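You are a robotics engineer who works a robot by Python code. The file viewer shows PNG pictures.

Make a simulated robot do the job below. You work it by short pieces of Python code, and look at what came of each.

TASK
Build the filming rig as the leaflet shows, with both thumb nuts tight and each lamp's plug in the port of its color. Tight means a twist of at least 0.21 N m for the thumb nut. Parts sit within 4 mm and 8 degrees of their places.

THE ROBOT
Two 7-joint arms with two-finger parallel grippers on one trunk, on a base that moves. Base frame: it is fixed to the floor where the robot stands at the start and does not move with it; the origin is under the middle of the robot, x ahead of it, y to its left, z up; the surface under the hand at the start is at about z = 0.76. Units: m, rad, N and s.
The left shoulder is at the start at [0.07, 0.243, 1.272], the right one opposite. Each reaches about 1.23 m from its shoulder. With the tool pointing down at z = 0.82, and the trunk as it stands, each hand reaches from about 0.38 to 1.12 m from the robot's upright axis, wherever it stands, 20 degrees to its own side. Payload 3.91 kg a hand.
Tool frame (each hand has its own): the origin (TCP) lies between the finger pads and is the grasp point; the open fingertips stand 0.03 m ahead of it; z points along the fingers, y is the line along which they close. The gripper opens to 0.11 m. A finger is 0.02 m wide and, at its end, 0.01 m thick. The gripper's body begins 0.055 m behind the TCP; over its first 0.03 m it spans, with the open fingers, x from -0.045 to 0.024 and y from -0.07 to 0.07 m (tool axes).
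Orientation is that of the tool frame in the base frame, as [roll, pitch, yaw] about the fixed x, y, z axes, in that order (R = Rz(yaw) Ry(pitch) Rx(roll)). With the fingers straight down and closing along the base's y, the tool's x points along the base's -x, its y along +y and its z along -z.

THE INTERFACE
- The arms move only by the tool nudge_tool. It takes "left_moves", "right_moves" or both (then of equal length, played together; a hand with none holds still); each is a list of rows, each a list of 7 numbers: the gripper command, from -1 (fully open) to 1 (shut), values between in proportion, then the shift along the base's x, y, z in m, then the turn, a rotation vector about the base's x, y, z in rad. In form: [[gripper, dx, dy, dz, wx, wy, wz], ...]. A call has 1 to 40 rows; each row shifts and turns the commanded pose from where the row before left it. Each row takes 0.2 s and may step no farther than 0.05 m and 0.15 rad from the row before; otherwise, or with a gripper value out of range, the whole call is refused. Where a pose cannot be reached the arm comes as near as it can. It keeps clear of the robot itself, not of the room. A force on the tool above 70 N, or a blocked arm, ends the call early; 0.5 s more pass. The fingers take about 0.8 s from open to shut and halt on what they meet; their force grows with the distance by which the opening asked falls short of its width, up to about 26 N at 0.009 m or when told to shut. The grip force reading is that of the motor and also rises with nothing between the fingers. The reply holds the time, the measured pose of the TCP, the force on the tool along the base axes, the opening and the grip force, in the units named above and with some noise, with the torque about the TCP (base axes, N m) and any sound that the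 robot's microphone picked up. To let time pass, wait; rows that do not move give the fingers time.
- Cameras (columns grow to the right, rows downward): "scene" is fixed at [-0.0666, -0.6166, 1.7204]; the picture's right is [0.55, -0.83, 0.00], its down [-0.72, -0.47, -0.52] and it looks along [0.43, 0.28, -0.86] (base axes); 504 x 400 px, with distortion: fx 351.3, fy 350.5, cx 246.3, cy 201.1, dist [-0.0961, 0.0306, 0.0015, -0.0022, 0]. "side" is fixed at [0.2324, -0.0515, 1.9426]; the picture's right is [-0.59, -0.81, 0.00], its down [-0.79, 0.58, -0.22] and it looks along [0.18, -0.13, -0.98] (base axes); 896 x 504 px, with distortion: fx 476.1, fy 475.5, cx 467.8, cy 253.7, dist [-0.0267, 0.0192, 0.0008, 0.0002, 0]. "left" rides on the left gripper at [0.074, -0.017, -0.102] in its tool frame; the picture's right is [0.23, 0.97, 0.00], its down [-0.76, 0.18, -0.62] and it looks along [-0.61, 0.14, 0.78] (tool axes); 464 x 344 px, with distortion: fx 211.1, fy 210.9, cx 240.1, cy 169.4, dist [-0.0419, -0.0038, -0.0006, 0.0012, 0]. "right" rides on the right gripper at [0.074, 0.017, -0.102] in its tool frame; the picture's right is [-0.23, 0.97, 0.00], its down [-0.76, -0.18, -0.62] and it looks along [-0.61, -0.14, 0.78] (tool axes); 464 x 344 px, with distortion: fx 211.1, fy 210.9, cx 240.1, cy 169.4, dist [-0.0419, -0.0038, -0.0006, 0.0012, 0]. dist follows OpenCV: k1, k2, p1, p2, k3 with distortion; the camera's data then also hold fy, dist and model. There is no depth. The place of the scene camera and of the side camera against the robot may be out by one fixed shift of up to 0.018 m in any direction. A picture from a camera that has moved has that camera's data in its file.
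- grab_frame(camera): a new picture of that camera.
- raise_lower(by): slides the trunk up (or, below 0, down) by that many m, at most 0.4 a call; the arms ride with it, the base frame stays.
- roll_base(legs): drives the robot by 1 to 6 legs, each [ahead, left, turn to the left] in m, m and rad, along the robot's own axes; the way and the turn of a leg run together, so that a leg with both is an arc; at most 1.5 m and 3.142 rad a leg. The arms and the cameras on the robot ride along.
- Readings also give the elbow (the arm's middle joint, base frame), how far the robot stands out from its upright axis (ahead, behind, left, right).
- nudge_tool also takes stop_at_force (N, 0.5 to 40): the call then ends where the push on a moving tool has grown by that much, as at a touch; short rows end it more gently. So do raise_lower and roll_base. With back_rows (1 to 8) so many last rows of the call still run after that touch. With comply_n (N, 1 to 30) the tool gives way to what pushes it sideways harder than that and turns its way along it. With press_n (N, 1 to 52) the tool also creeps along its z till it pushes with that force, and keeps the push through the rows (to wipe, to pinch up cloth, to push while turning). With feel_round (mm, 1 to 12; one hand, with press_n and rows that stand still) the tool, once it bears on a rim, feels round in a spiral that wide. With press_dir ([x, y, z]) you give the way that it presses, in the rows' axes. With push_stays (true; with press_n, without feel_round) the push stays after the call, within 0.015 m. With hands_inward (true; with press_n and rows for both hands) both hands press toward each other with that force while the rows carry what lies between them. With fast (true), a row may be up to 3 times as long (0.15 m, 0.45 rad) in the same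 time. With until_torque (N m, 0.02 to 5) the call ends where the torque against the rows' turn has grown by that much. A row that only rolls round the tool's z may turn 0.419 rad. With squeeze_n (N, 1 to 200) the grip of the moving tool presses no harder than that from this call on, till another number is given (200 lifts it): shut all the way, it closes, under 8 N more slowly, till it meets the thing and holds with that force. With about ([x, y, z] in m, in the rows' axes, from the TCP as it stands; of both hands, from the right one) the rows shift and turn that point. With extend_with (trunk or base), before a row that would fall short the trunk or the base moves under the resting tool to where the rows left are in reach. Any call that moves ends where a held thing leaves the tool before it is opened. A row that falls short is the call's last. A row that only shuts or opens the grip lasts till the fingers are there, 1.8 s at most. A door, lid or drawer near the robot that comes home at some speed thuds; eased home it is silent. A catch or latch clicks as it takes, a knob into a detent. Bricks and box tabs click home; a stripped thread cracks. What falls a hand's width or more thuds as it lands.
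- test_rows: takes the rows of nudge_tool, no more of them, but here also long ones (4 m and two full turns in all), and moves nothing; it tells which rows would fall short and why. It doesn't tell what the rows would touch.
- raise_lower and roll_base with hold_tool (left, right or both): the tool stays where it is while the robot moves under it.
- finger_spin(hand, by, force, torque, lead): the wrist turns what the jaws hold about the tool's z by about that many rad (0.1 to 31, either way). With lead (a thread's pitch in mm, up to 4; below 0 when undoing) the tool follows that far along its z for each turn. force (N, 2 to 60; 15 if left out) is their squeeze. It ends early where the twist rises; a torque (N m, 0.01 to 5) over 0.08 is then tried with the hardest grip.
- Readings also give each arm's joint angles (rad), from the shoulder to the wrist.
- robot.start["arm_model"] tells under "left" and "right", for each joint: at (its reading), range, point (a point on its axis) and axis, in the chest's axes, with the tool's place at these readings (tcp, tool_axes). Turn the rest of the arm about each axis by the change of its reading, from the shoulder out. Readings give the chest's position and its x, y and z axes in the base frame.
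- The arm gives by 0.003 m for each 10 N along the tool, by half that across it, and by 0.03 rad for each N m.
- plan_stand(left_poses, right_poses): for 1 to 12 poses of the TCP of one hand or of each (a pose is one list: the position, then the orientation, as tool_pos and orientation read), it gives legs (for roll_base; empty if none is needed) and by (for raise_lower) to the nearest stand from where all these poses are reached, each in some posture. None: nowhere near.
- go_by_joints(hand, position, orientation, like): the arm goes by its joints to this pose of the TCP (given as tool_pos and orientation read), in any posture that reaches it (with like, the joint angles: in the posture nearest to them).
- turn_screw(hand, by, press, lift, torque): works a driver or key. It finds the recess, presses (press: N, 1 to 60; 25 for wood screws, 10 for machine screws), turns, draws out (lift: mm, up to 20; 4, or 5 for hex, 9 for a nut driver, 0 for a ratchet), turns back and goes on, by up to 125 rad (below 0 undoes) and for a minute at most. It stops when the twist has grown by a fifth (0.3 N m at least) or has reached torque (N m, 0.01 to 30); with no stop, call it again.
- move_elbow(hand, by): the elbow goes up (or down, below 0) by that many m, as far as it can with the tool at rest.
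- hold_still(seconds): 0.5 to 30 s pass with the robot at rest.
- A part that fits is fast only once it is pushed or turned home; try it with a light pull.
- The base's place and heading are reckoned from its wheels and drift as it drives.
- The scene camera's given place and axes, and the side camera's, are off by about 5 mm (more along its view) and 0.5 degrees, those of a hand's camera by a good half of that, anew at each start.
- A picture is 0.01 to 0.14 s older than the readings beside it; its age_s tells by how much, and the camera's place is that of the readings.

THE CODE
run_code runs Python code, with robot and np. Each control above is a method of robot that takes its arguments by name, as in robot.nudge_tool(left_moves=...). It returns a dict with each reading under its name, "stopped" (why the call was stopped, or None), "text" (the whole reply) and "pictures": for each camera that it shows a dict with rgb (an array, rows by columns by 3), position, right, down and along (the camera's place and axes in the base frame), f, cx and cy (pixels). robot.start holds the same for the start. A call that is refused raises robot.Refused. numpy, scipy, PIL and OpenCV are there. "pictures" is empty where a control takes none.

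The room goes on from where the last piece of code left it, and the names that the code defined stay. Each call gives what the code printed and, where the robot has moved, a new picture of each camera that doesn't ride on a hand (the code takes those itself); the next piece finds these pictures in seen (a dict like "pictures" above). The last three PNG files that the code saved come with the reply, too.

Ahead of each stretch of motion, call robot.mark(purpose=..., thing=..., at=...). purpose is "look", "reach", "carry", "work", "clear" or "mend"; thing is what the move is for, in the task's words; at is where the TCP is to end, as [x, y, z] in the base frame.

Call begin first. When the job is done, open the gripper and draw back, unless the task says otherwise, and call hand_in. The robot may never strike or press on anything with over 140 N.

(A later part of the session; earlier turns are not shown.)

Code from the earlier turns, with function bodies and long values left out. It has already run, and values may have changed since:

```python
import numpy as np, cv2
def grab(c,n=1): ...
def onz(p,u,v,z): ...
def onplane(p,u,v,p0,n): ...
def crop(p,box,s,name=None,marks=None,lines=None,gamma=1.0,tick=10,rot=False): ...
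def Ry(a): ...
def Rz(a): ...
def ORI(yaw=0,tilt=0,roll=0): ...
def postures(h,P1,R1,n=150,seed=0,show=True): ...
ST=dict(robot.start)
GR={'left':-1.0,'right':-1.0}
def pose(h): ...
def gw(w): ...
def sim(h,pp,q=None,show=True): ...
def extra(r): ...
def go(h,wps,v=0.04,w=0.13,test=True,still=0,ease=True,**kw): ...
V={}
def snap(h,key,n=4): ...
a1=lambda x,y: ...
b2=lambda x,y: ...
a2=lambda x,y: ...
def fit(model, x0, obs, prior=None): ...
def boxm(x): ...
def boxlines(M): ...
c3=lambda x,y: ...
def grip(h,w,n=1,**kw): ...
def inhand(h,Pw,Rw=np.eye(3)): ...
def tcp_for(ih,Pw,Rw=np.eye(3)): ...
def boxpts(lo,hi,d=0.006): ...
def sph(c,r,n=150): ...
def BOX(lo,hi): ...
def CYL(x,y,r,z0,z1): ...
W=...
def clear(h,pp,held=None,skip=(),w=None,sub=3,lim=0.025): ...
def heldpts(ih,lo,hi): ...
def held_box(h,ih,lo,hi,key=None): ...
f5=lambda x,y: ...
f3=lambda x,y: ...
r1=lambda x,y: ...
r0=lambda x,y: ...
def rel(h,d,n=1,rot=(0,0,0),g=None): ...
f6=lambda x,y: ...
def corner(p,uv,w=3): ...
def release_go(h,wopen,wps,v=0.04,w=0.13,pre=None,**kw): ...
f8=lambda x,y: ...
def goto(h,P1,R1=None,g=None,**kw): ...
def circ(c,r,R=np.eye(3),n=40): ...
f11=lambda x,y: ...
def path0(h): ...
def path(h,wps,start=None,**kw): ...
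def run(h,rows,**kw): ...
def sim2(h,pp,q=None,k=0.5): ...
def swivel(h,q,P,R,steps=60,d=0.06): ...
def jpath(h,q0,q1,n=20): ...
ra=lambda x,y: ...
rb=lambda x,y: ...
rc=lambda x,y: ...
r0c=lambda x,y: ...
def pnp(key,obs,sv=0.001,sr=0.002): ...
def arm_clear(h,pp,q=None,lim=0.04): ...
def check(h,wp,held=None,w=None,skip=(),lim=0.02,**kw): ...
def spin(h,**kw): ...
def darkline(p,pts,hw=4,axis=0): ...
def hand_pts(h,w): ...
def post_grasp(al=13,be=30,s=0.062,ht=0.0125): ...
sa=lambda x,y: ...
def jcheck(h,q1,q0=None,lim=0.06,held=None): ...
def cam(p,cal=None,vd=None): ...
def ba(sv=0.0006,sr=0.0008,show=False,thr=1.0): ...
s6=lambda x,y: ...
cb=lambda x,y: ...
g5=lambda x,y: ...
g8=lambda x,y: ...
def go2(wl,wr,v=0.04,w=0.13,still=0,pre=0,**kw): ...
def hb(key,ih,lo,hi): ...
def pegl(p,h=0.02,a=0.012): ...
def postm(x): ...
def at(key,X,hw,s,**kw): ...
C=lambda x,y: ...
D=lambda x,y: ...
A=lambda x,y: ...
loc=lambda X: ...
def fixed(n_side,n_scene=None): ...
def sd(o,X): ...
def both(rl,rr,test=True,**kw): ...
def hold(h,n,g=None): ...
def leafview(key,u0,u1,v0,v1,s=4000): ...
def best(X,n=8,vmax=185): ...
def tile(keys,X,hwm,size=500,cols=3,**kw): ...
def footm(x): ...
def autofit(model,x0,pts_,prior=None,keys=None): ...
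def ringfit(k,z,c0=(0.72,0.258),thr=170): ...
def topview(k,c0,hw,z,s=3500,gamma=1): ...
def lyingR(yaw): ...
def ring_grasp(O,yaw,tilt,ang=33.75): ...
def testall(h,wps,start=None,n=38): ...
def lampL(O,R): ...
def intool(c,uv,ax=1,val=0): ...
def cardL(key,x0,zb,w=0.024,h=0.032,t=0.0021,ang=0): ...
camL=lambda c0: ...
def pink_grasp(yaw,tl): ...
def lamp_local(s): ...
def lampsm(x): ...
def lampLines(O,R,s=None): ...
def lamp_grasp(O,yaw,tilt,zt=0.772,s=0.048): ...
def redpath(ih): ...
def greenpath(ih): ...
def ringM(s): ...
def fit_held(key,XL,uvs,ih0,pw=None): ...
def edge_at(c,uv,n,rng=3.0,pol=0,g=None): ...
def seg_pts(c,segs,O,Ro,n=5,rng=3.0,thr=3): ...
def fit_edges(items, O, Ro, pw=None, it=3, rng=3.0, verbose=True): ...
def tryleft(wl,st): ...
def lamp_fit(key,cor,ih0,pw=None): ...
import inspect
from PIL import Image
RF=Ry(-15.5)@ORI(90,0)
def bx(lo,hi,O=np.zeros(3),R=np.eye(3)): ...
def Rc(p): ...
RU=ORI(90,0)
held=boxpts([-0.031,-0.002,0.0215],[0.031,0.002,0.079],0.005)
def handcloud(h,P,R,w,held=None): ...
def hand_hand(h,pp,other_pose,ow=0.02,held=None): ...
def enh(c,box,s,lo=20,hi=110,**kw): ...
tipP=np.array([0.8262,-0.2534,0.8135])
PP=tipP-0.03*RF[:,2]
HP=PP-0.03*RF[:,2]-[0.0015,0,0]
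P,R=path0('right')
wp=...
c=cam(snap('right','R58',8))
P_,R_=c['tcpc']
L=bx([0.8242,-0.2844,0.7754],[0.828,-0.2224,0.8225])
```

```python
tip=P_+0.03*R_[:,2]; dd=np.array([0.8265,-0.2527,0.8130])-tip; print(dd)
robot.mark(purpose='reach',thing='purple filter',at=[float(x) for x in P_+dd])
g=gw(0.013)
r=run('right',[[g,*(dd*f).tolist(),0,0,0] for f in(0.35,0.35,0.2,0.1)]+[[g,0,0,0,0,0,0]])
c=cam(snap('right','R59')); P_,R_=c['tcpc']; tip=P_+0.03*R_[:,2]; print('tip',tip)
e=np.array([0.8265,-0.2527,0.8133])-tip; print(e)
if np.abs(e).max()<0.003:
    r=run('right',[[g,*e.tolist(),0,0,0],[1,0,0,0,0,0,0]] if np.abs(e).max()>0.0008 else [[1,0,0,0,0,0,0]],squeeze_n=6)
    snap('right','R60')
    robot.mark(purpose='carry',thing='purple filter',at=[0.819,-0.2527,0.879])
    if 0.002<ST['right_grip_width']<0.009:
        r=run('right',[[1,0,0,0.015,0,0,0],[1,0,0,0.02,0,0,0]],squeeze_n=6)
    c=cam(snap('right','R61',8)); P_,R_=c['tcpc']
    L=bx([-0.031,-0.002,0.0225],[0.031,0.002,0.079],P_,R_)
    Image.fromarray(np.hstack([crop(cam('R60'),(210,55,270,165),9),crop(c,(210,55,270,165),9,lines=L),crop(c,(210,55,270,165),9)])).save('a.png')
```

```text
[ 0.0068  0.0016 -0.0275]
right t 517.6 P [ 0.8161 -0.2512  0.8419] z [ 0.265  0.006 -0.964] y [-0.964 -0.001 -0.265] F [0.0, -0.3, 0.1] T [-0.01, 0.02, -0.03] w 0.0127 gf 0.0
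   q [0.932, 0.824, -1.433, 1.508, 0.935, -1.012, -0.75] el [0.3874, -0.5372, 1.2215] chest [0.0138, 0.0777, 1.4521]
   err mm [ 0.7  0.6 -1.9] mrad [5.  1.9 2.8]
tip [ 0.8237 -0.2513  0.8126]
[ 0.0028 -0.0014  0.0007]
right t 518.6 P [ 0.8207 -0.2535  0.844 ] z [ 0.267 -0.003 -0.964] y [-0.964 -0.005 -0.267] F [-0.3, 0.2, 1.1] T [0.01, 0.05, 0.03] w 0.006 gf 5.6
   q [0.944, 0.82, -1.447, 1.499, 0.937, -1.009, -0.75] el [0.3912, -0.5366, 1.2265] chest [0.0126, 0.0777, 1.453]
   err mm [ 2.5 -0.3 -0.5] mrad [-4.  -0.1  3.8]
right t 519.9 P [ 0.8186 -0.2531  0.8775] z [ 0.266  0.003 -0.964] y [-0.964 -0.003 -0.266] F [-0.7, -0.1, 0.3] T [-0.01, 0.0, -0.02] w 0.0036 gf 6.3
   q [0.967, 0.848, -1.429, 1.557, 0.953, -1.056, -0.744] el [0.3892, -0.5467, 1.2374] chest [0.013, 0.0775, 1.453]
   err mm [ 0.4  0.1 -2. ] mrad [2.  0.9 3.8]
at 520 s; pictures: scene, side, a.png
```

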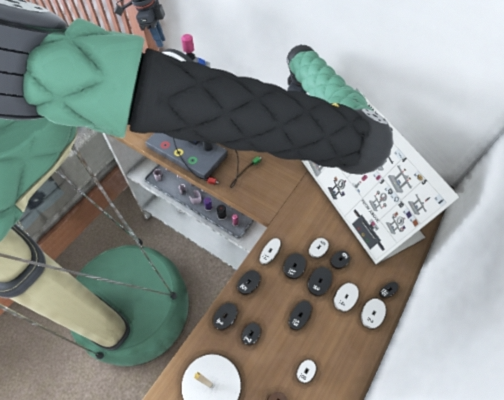

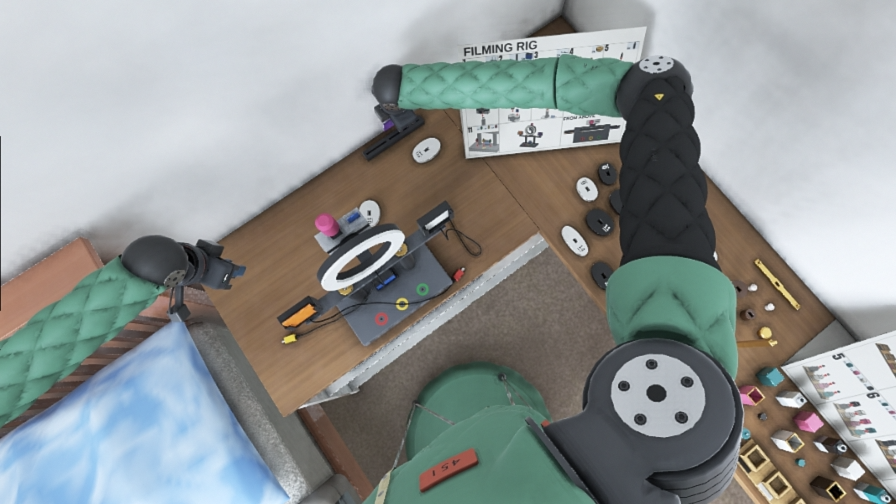

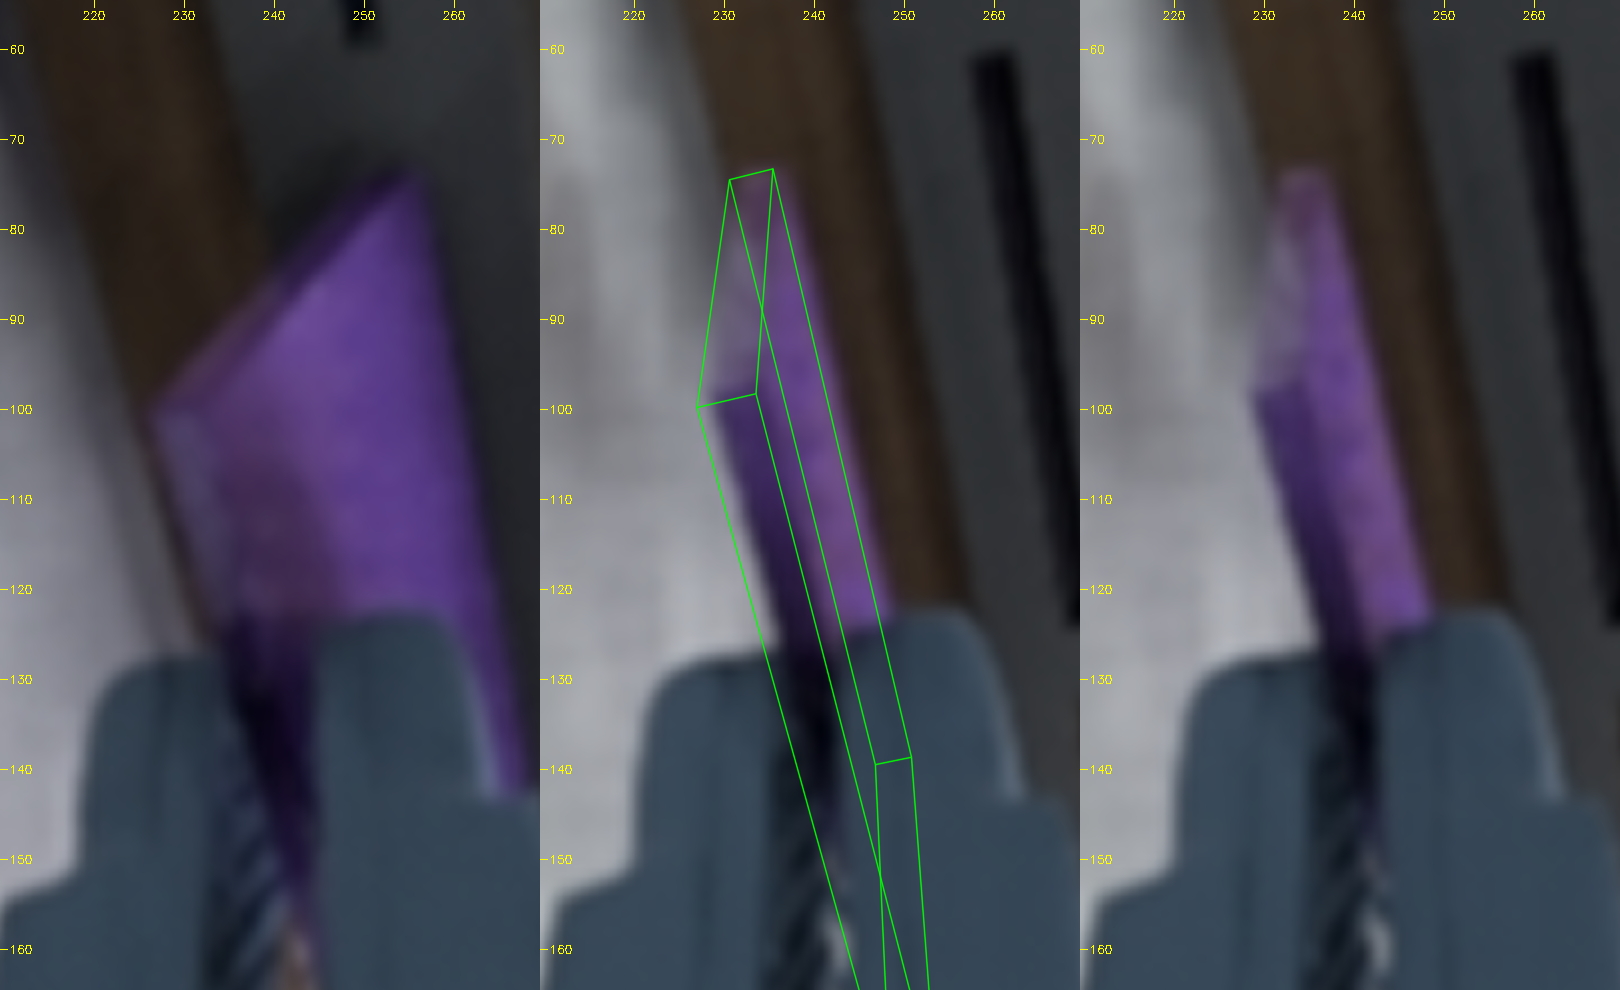

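```python
fixed('S21','C16')
p=grab('side',16); p['hand']='side'; p['key']='S21'; V['S21']=p
Image.fromarray(topview('S21',[0.5,0.0],0.32,0.768,s=2200)).save('a.png')
Image.fromarray(crop(cam('C16'),(130,90,290,210),8,tick=10)).save('b.png')
Image.fromarray(np.hstack([at('S21',[0.535,0.265,0.768],25,14),at('S21',[0.43,-0.15,0.768],25,14)])).save('c.png')
```

```text
at 520 s; pictures: a.png, b.png, c.png
```

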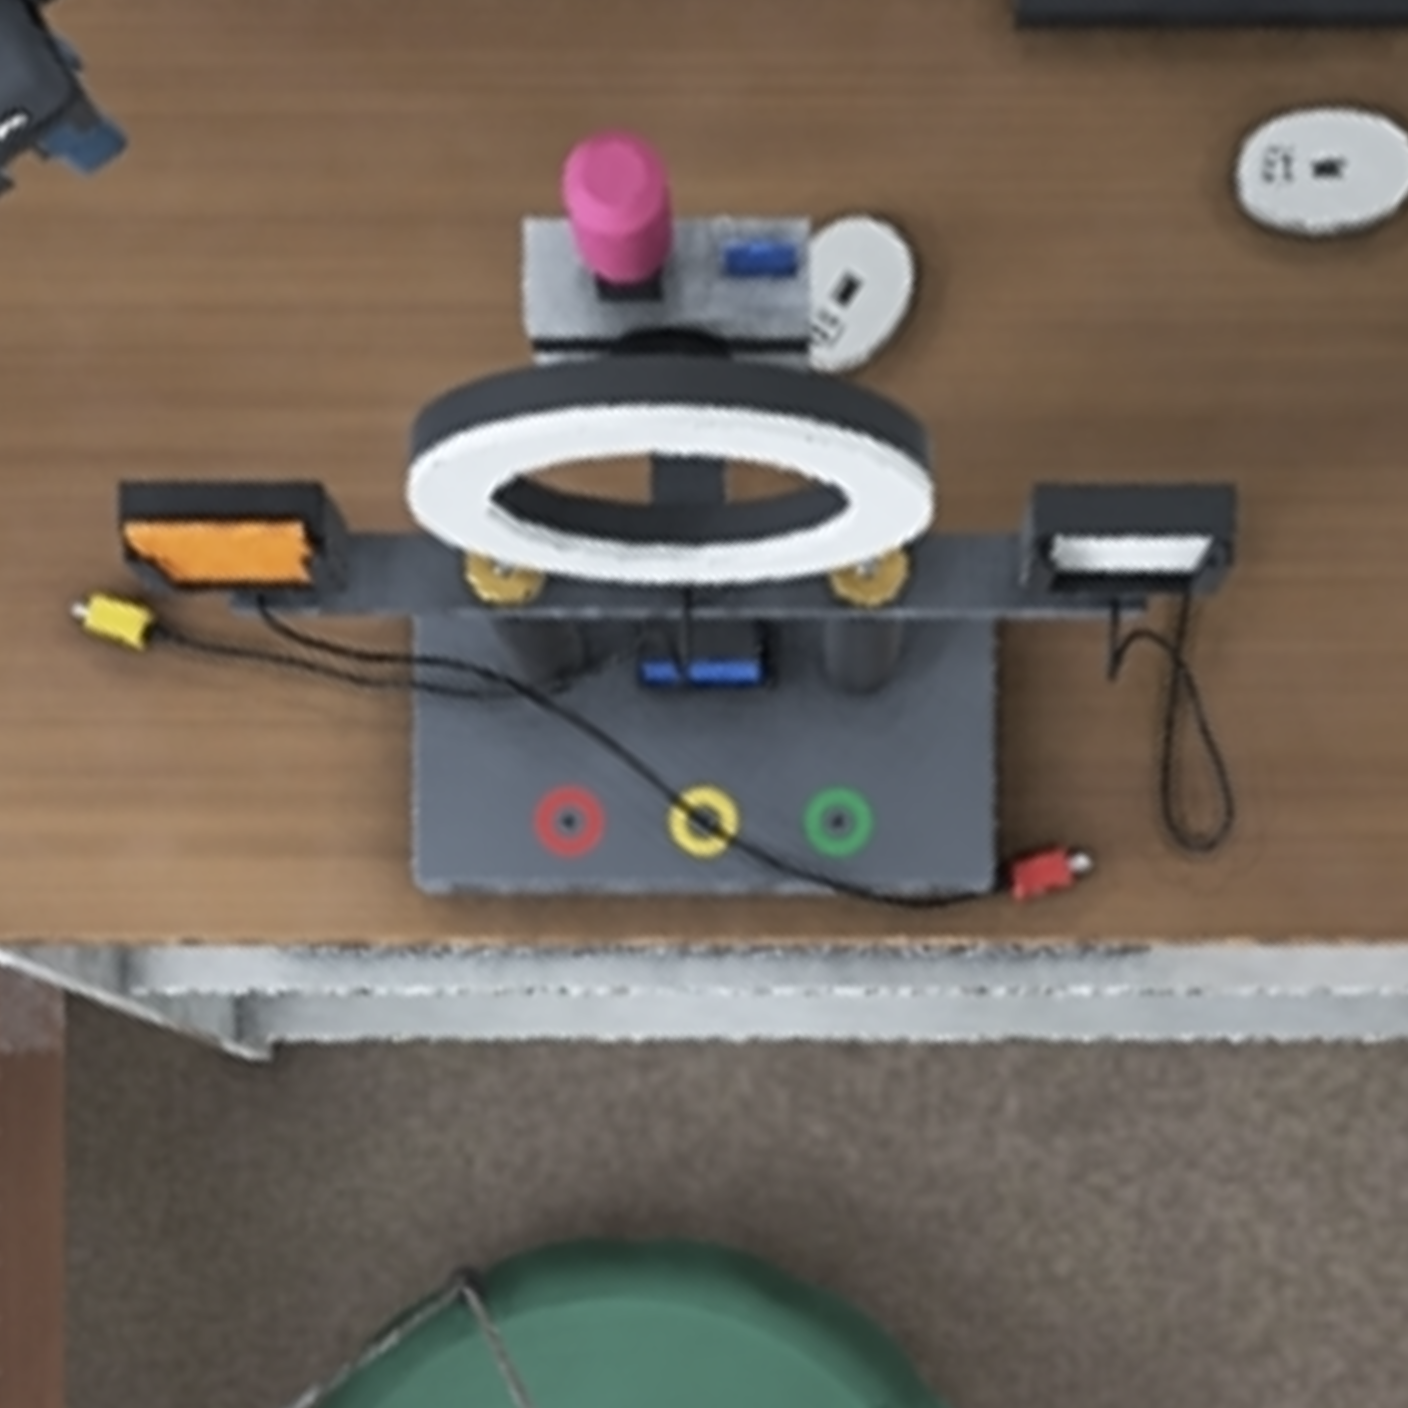

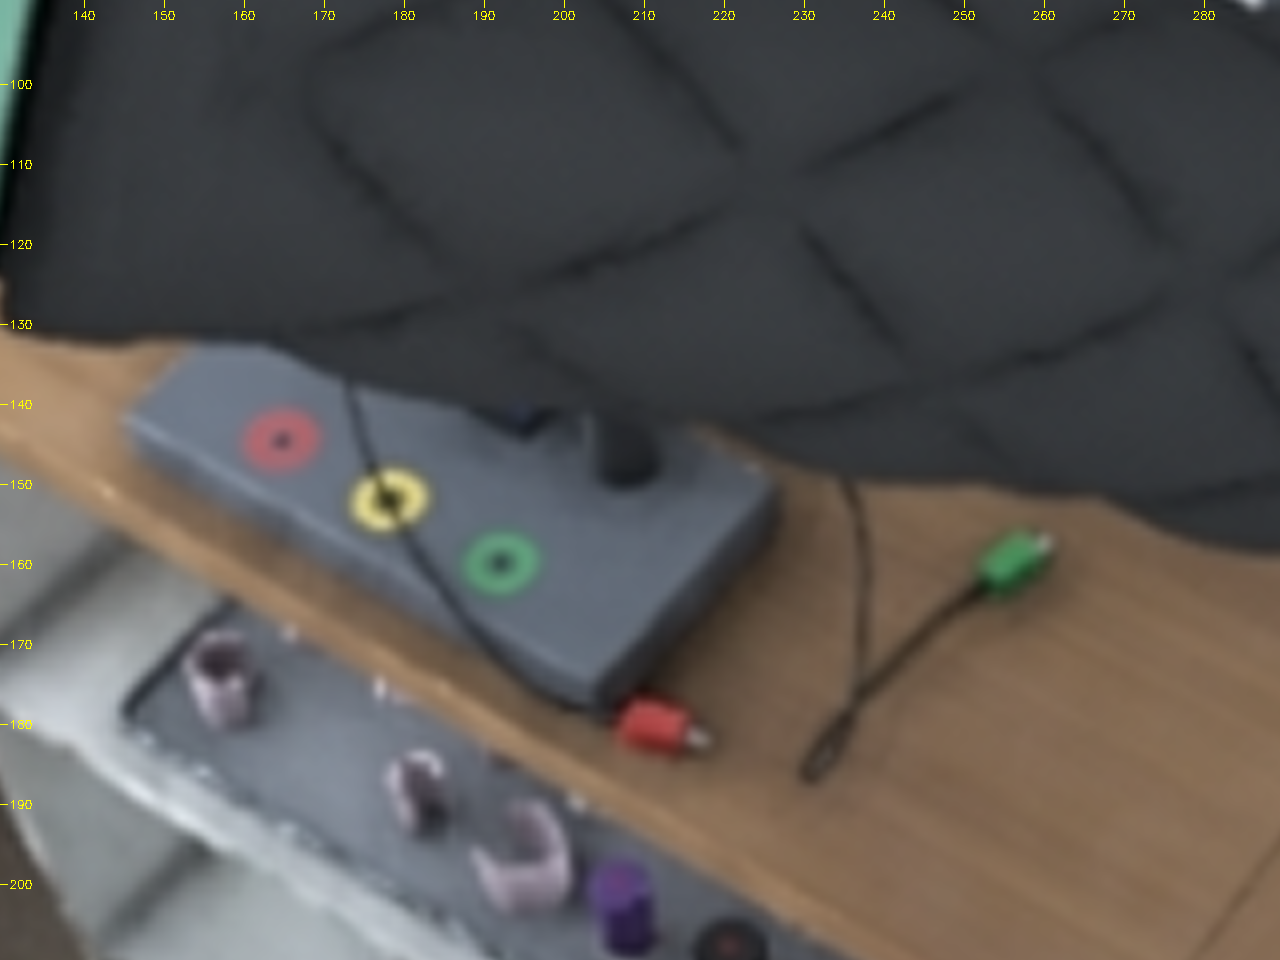

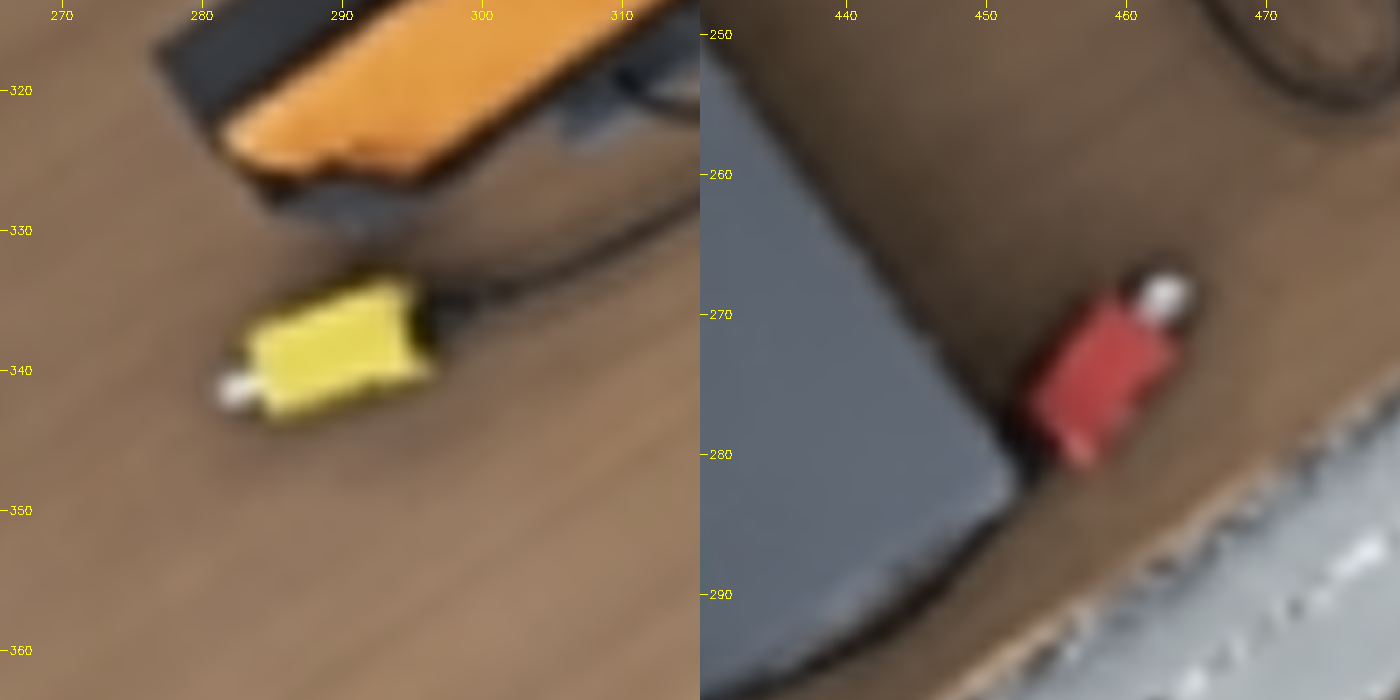

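```python
print(best([0.572,-0.245,0.768],12)); print(best([0.5625,-0.157,0.768],12))
ks=[k for _,k in best([0.572,-0.245,0.768],6)]
Image.fromarray(tile(ks,[0.572,-0.245,0.768],0.035)).save('a.png')
ks=[k for _,k in best([0.5625,-0.157,0.768],6)]
Image.fromarray(tile(ks,[0.5625,-0.157,0.768],0.035)).save('b.png')
c=cam('R48'); Image.fromarray(crop(c,(0,0,110,90),10,tick=0)[::-1,::-1]).save('c.png')
```

```text
[(0.83, 'R40'), (0.83, 'R41'), (0.91, 'R39'), (0.96, 'R37'), (0.96, 'R38'), (1.45, 'R1'), (1.51, 'L16'), (1.7, 'R9'), (1.71, 'L12'), (1.79, 'R7'), (1.82, 'R8'), (1.86, 'L21')]
[(1.03, 'R31'), (1.16, 'L7'), (1.17, 'L6'), (1.21, 'L5'), (1.25, 'L13'), (1.33, 'L16'), (1.47, 'L12'), (1.48, 'R1'), (1.55, 'R9'), (1.59, 'R8'), (1.61, 'R7'), (1.63, 'L11')]
at 520 s; pictures: a.png, b.png, c.png
```

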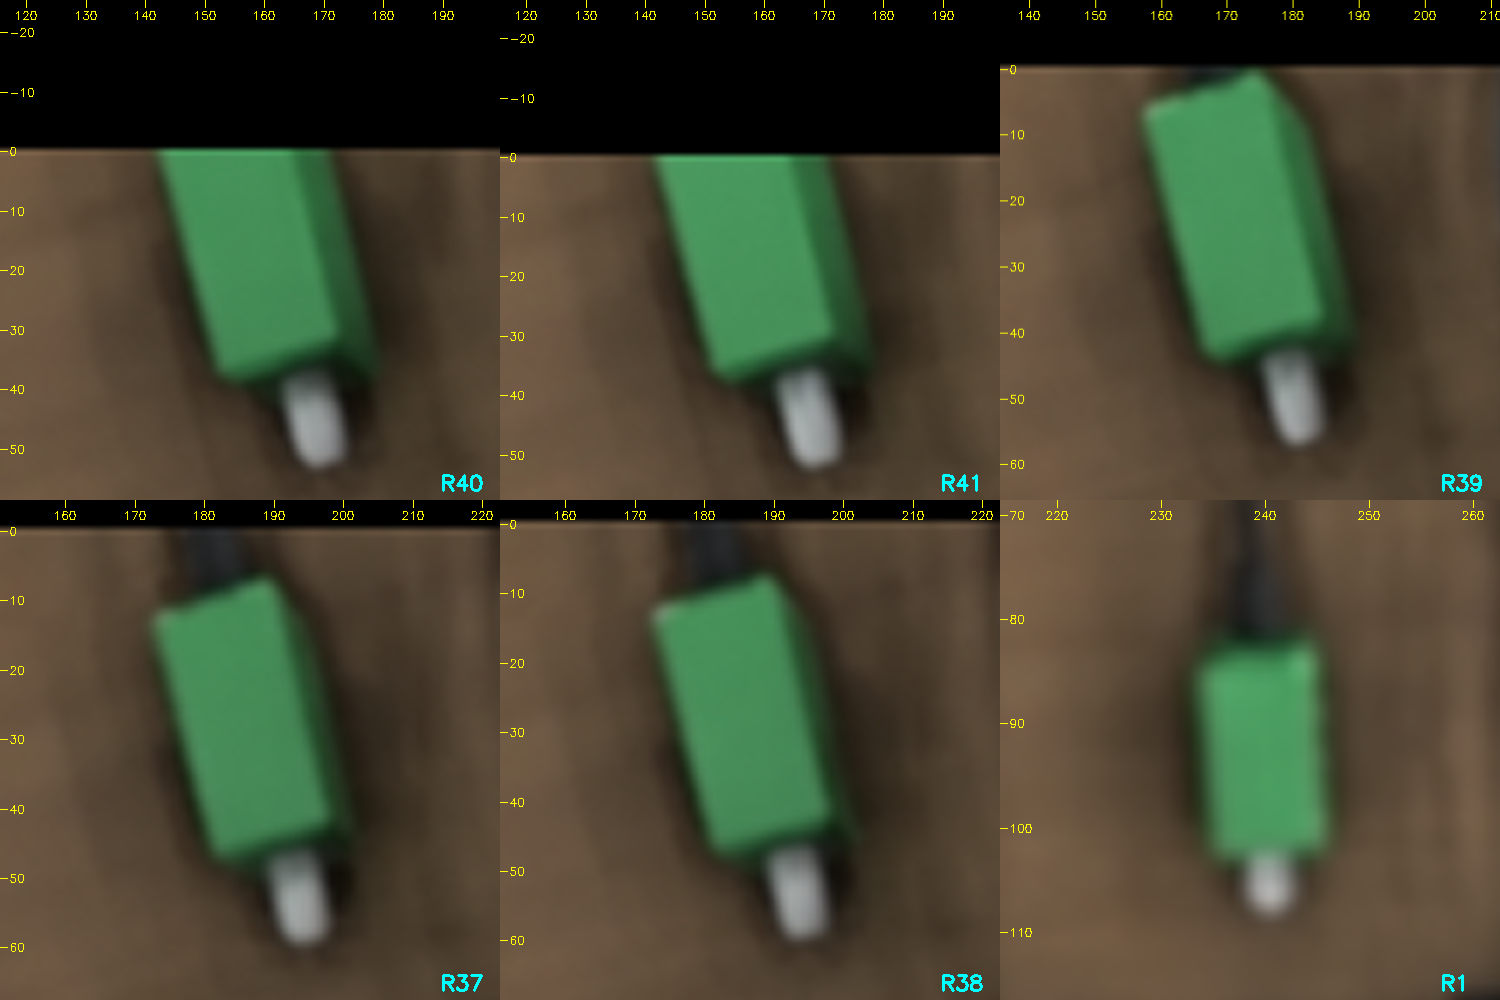

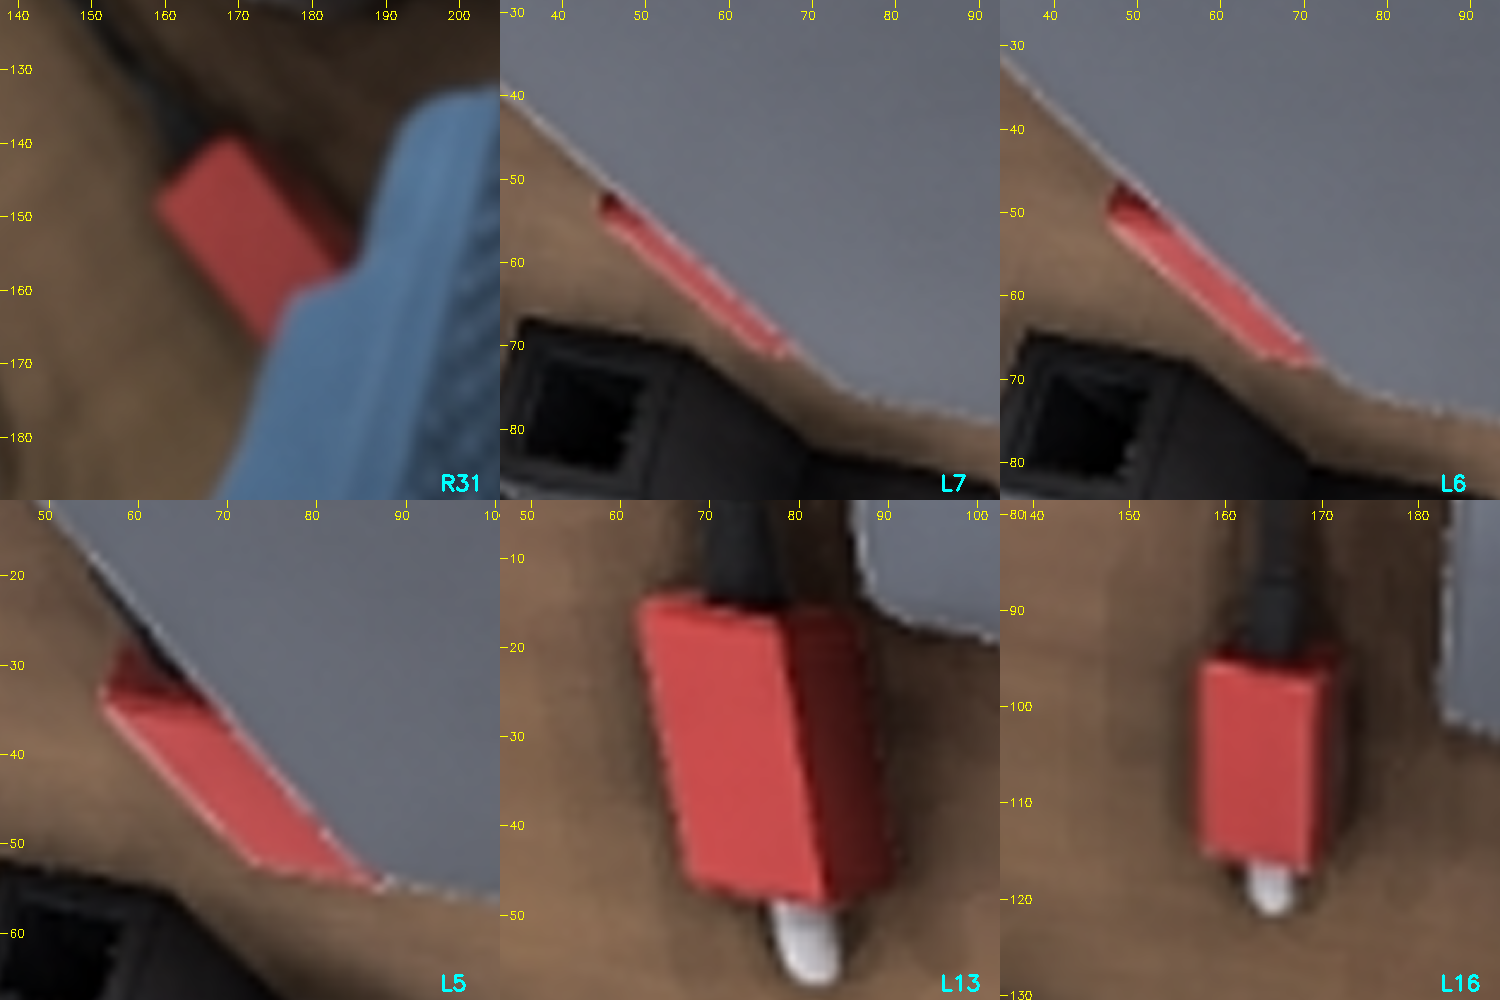

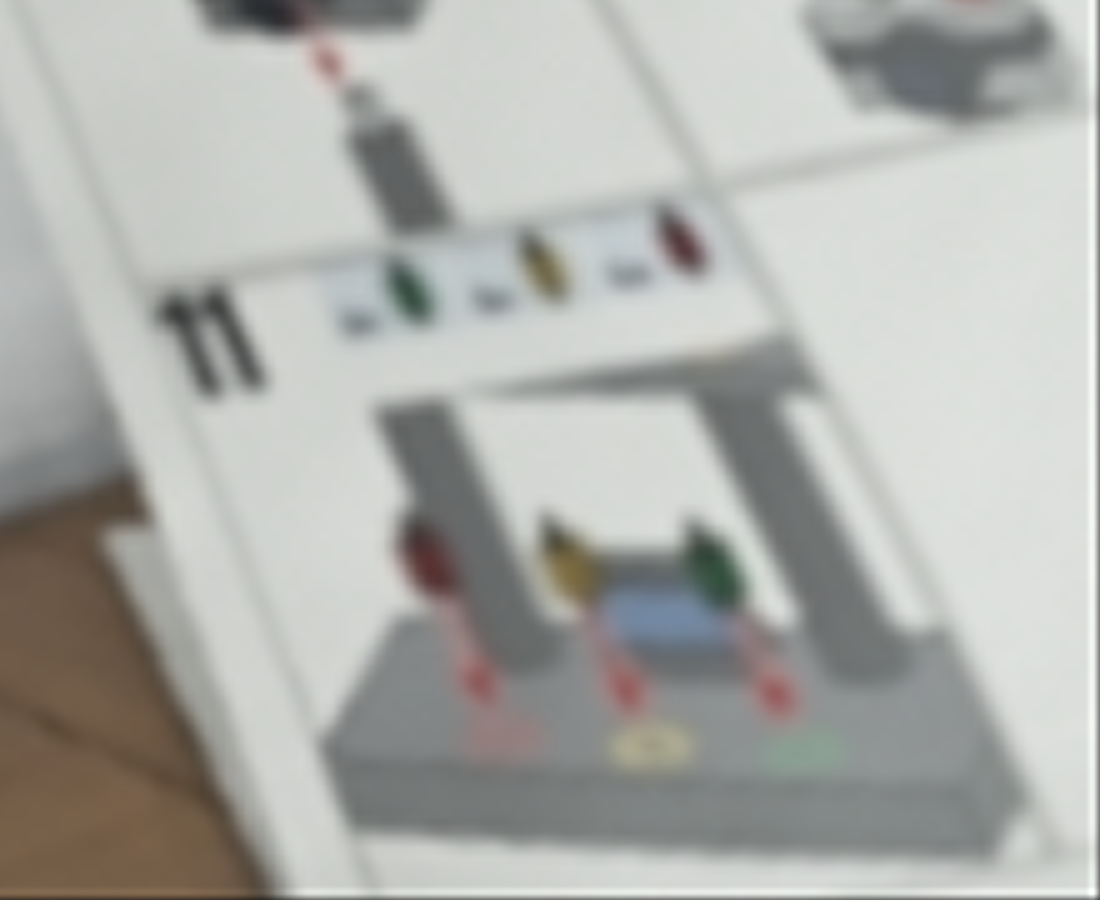

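```python
def plugm(x):
    cx,cy,az,w,Lb,Lp=x; R=Rz(np.degrees(az)); O=np.array([cx,cy,0.76])
    M={(i,j,k):O+R@np.array([i*Lb/2,j*w/2,k*w]) for i in(-1,1) for j in(-1,1) for k in(0,1)}
    M['pin']=O+R@np.array([Lb/2+Lp,0,w/2]); M['pin0']=O+R@np.array([Lb/2,0,w/2]); return M
xg=fit(plugm,[0.57,-0.245,0,0.016,0.03,0.01],[('R37',(-1,-1,1),(172.5,12)),('R37',(-1,1,1),(189.5,6.7)),('R37',(1,1,1),(198.3,41.5)),('R37',(1,-1,1),(181.3,46.8)),('R37','pin',(194.5,59.7)),('R37',(1,1,0),(201.5,47)),
 ('R39',(-1,-1,1),(157.2,6)),('R39',(-1,1,1),(174.7,0.3)),('R39',(1,1,1),(184.8,38)),('R39',(1,-1,1),(166.7,43.7)),('R39','pin',(181.3,56.8)),('R39',(1,1,0),(189.5,42))])
xr=fit(plugm,[0.56,-0.157,0,0.016,0.03,0.01],[('L13',(-1,-1,1),(61.8,14.7)),('L13',(-1,1,1),(77.7,16.5)),('L13',(1,1,1),(83,49)),('L13',(1,-1,1),(67.7,46.7)),('L13','pin',(82,57.8)),('L13',(1,1,0),(90.5,46.5)),('L13',(-1,1,0),(86,16)),
 ('L16',(-1,-1,1),(157.3,95.3)),('L16',(-1,1,1),(169.7,96.6)),('L16',(1,1,1),(168.8,117)),('L16',(1,-1,1),(157.5,115.5)),('L16','pin',(164.5,121.5))])
s=cam('S21')
for nm,a,b in[('yellow',(281.2,341.8),(295.3,336.5)),('red',(463.7,267.3),(454.7,278.7))]:
    A_=onz(s,*a,0.768);B_=onz(s,*b,0.768); print(nm,'pin tip',A_.round(4),'rear',B_.round(4),np.linalg.norm(A_-B_),np.degrees(np.arctan2(*(A_-B_)[[1,0]])))
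s=cam('C16')
for nm,a,b in[('green',(260.8,156.8),(252.7,162.6)),('red',(218.3,182),(207.3,179.3))]:
    A_=onz(s,*a,0.768);B_=onz(s,*b,0.768); print(nm,'pin tip',A_.round(4),'rear',B_.round(4),np.linalg.norm(A_-B_),np.degrees(np.arctan2(*(A_-B_)[[1,0]])))
print(onz(s,192.2,159.9,0.7895),onz(s,164.9,144.5,0.7895))
```

```text
x [ 0.5701 -0.2444 -0.0092  0.0138  0.0249  0.01  ] res [-0.2  0.2 -0.4  0.4 -0.9  0.8 -0.3  0.   0.3 -0.3  0.3 -0.9 -0.  -0.3  0.5 -0.2 -0.6  0.2  0.  -0.7  0.9 -0.   0.5  0.7]
x [ 0.5617 -0.1556  0.0145  0.0134  0.0256  0.0102] res [ 0.  -0.6 -0.4  0.4 -0.3  0.1  0.4 -0.3 -0.1  0.1  0.4 -0.   0.3 -0.2  0.  -0.2 -0.7  0.9 -0.1  0.4  0.2 -0.2  0.2 -0.2]
yellow pin tip [0.5435 0.2873 0.768 ] rear [0.534 0.253 0.768] 0.03561614153010625 74.45759026179492
red pin tip [ 0.4293 -0.1756  0.768 ] rear [ 0.4194 -0.1406  0.768 ] 0.03629409746522574 -74.14662180808308
green pin tip [ 0.5944 -0.2343  0.768 ] rear [ 0.5582 -0.225   0.768 ] 0.03736196094821739 -14.39202142857816
red pin tip [ 0.4299 -0.1756  0.768 ] rear [ 0.4186 -0.1395  0.768 ] 0.03787499226889311 -72.64072992745702
[ 0.4426 -0.0612  0.7895] [0.4432 0.0587 0.7895]
at 520 s; pictures: none, as the robot has not moved
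```

```python
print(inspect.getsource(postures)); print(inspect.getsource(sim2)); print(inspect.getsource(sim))
print([ (j['range']) for j in robot.start['arm_model']['right']['joints']] if 'joints' in robot.start['arm_model']['right'] else robot.start['arm_model']['right'].keys())
def plugR(az):
    p=np.array([np.cos(np.radians(az)),np.sin(np.radians(az)),0]); return np.column_stack([[0,0,-1],np.cross(p,[0,0,1]),-p])
def plug_ih(al,hg,s):
    R=ORI(0,al); T=np.array([0,0,hg])+(s-0.03)*R[:,2]; return (R.T@(-T),R.T)
PLG={'red':([0.4231,-0.154,0.767],-73.5),'yellow':([0.5375,0.2656,0.767],74.5),'green':([0.5722,-0.2288,0.767],-14)}
HR=np.array([0.5035,-0.1657,1.0955])
W.pop('filters',None)
wpP=[([0.795,-0.25,0.935],Ry(-12)@RU),([0.66,-0.215,1.085],RU),([0.54,-0.172,1.115],RU),(HR,RU)]
E=check('right',wpP+[(HR-[0,0,0.05],RU)],held=held,lim=0.03)
ihY=plug_ih(90,0.004,0.0048); PY,RY=tcp_for(ihY,PLG['yellow'][0],plugR(PLG['yellow'][1])); print(PY,RY.round(2))
HY=PY+[0.002,0.008,0.045]
wpY=[([0.62,0.285,0.96],ORI(-90,3),0.03),(HY+[0.01,0.005,0.03],RY,0.03),(HY,RY,0.03)]
E=check('left',wpY+[(PY,RY,0.03)],lim=0.03)
```

```text
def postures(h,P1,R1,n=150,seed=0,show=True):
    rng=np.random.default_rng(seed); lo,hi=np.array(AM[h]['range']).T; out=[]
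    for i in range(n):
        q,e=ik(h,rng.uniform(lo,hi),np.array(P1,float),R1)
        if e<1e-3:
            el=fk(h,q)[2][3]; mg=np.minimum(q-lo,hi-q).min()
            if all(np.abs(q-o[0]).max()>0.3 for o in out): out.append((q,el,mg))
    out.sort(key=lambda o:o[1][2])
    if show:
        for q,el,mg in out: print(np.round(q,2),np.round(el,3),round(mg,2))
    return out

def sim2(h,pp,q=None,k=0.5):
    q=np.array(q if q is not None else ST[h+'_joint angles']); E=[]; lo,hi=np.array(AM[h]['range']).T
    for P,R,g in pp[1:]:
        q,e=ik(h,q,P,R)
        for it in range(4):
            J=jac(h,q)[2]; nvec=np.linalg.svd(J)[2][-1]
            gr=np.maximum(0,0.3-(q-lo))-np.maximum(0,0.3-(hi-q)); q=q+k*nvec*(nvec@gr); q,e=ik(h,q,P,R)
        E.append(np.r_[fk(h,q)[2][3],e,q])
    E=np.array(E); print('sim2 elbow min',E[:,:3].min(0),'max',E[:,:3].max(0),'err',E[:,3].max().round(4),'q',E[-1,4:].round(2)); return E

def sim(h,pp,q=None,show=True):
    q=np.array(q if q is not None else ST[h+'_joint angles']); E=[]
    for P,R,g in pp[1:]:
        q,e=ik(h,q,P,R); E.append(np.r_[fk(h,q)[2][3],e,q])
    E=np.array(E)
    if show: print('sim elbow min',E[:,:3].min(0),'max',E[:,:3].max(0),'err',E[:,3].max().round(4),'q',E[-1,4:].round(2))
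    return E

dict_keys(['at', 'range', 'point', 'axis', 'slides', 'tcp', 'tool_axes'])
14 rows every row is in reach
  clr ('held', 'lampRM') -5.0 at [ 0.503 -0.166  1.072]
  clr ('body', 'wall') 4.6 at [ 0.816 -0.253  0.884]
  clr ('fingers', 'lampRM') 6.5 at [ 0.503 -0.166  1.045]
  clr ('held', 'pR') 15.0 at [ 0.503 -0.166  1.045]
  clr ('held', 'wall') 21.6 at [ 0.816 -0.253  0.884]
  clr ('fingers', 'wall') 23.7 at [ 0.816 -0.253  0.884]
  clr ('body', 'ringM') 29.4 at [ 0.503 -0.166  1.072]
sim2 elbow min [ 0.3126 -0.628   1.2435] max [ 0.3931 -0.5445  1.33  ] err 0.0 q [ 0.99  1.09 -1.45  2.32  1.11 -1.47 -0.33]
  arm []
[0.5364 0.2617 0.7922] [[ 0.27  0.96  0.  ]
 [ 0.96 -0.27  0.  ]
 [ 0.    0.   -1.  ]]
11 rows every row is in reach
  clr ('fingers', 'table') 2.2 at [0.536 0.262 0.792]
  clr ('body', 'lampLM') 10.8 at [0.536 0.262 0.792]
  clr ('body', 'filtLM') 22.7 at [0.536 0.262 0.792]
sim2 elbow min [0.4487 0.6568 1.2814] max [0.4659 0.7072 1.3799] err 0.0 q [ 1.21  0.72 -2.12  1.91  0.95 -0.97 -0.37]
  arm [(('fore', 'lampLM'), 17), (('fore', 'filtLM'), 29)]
at 520 s; pictures: scene, side
```

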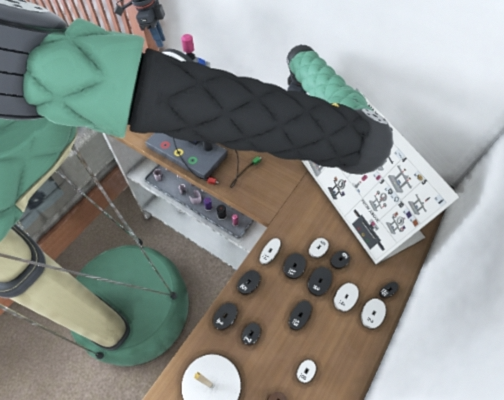

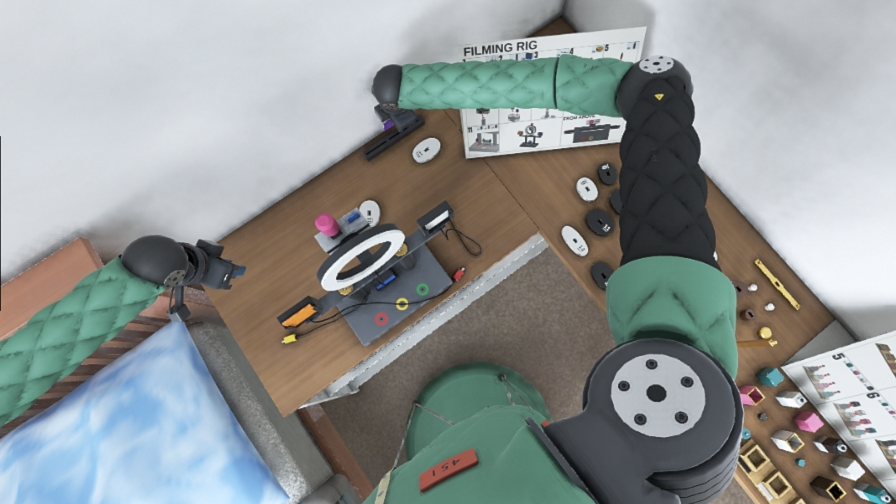

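```python
robot.mark(purpose='carry',thing='purple filter',at=[float(x) for x in HR])
r=go('right',wpP,still=1,squeeze_n=200)
c=cam(snap('right','R62',16)); P_,R_=c['tcpc']; print(P_)
Image.fromarray(np.hstack([enh(c,(205,48,260,130),12,tick=5),crop(c,(205,48,260,130),12,tick=5)])).save('a.png')
Image.fromarray(cv2.resize(V['R62']['rgb'],None,fx=2.5,fy=2.5,interpolation=cv2.INTER_CUBIC)).save('b.png')
```

```text
right t 523.0 P [ 0.505  -0.1666  1.0958] z [ 0.002  0.004 -1.   ] y [-1.    -0.004 -0.002] F [0.7, 0.8, 0.5] T [0.0, 0.01, -0.01] w 0.0031 gf 26.0
   q [1.066, 1.105, -1.414, 2.386, 1.196, -1.525, -0.305] el [0.3127, -0.6328, 1.3242] chest [0.013, 0.0779, 1.4521]
   err mm [ 1.5 -0.9  0.3] mrad [ 4.  -1.6  3.8]
[ 0.5047 -0.1665  1.0957]
at 523 s; pictures: scene, side, a.png, b.png
```

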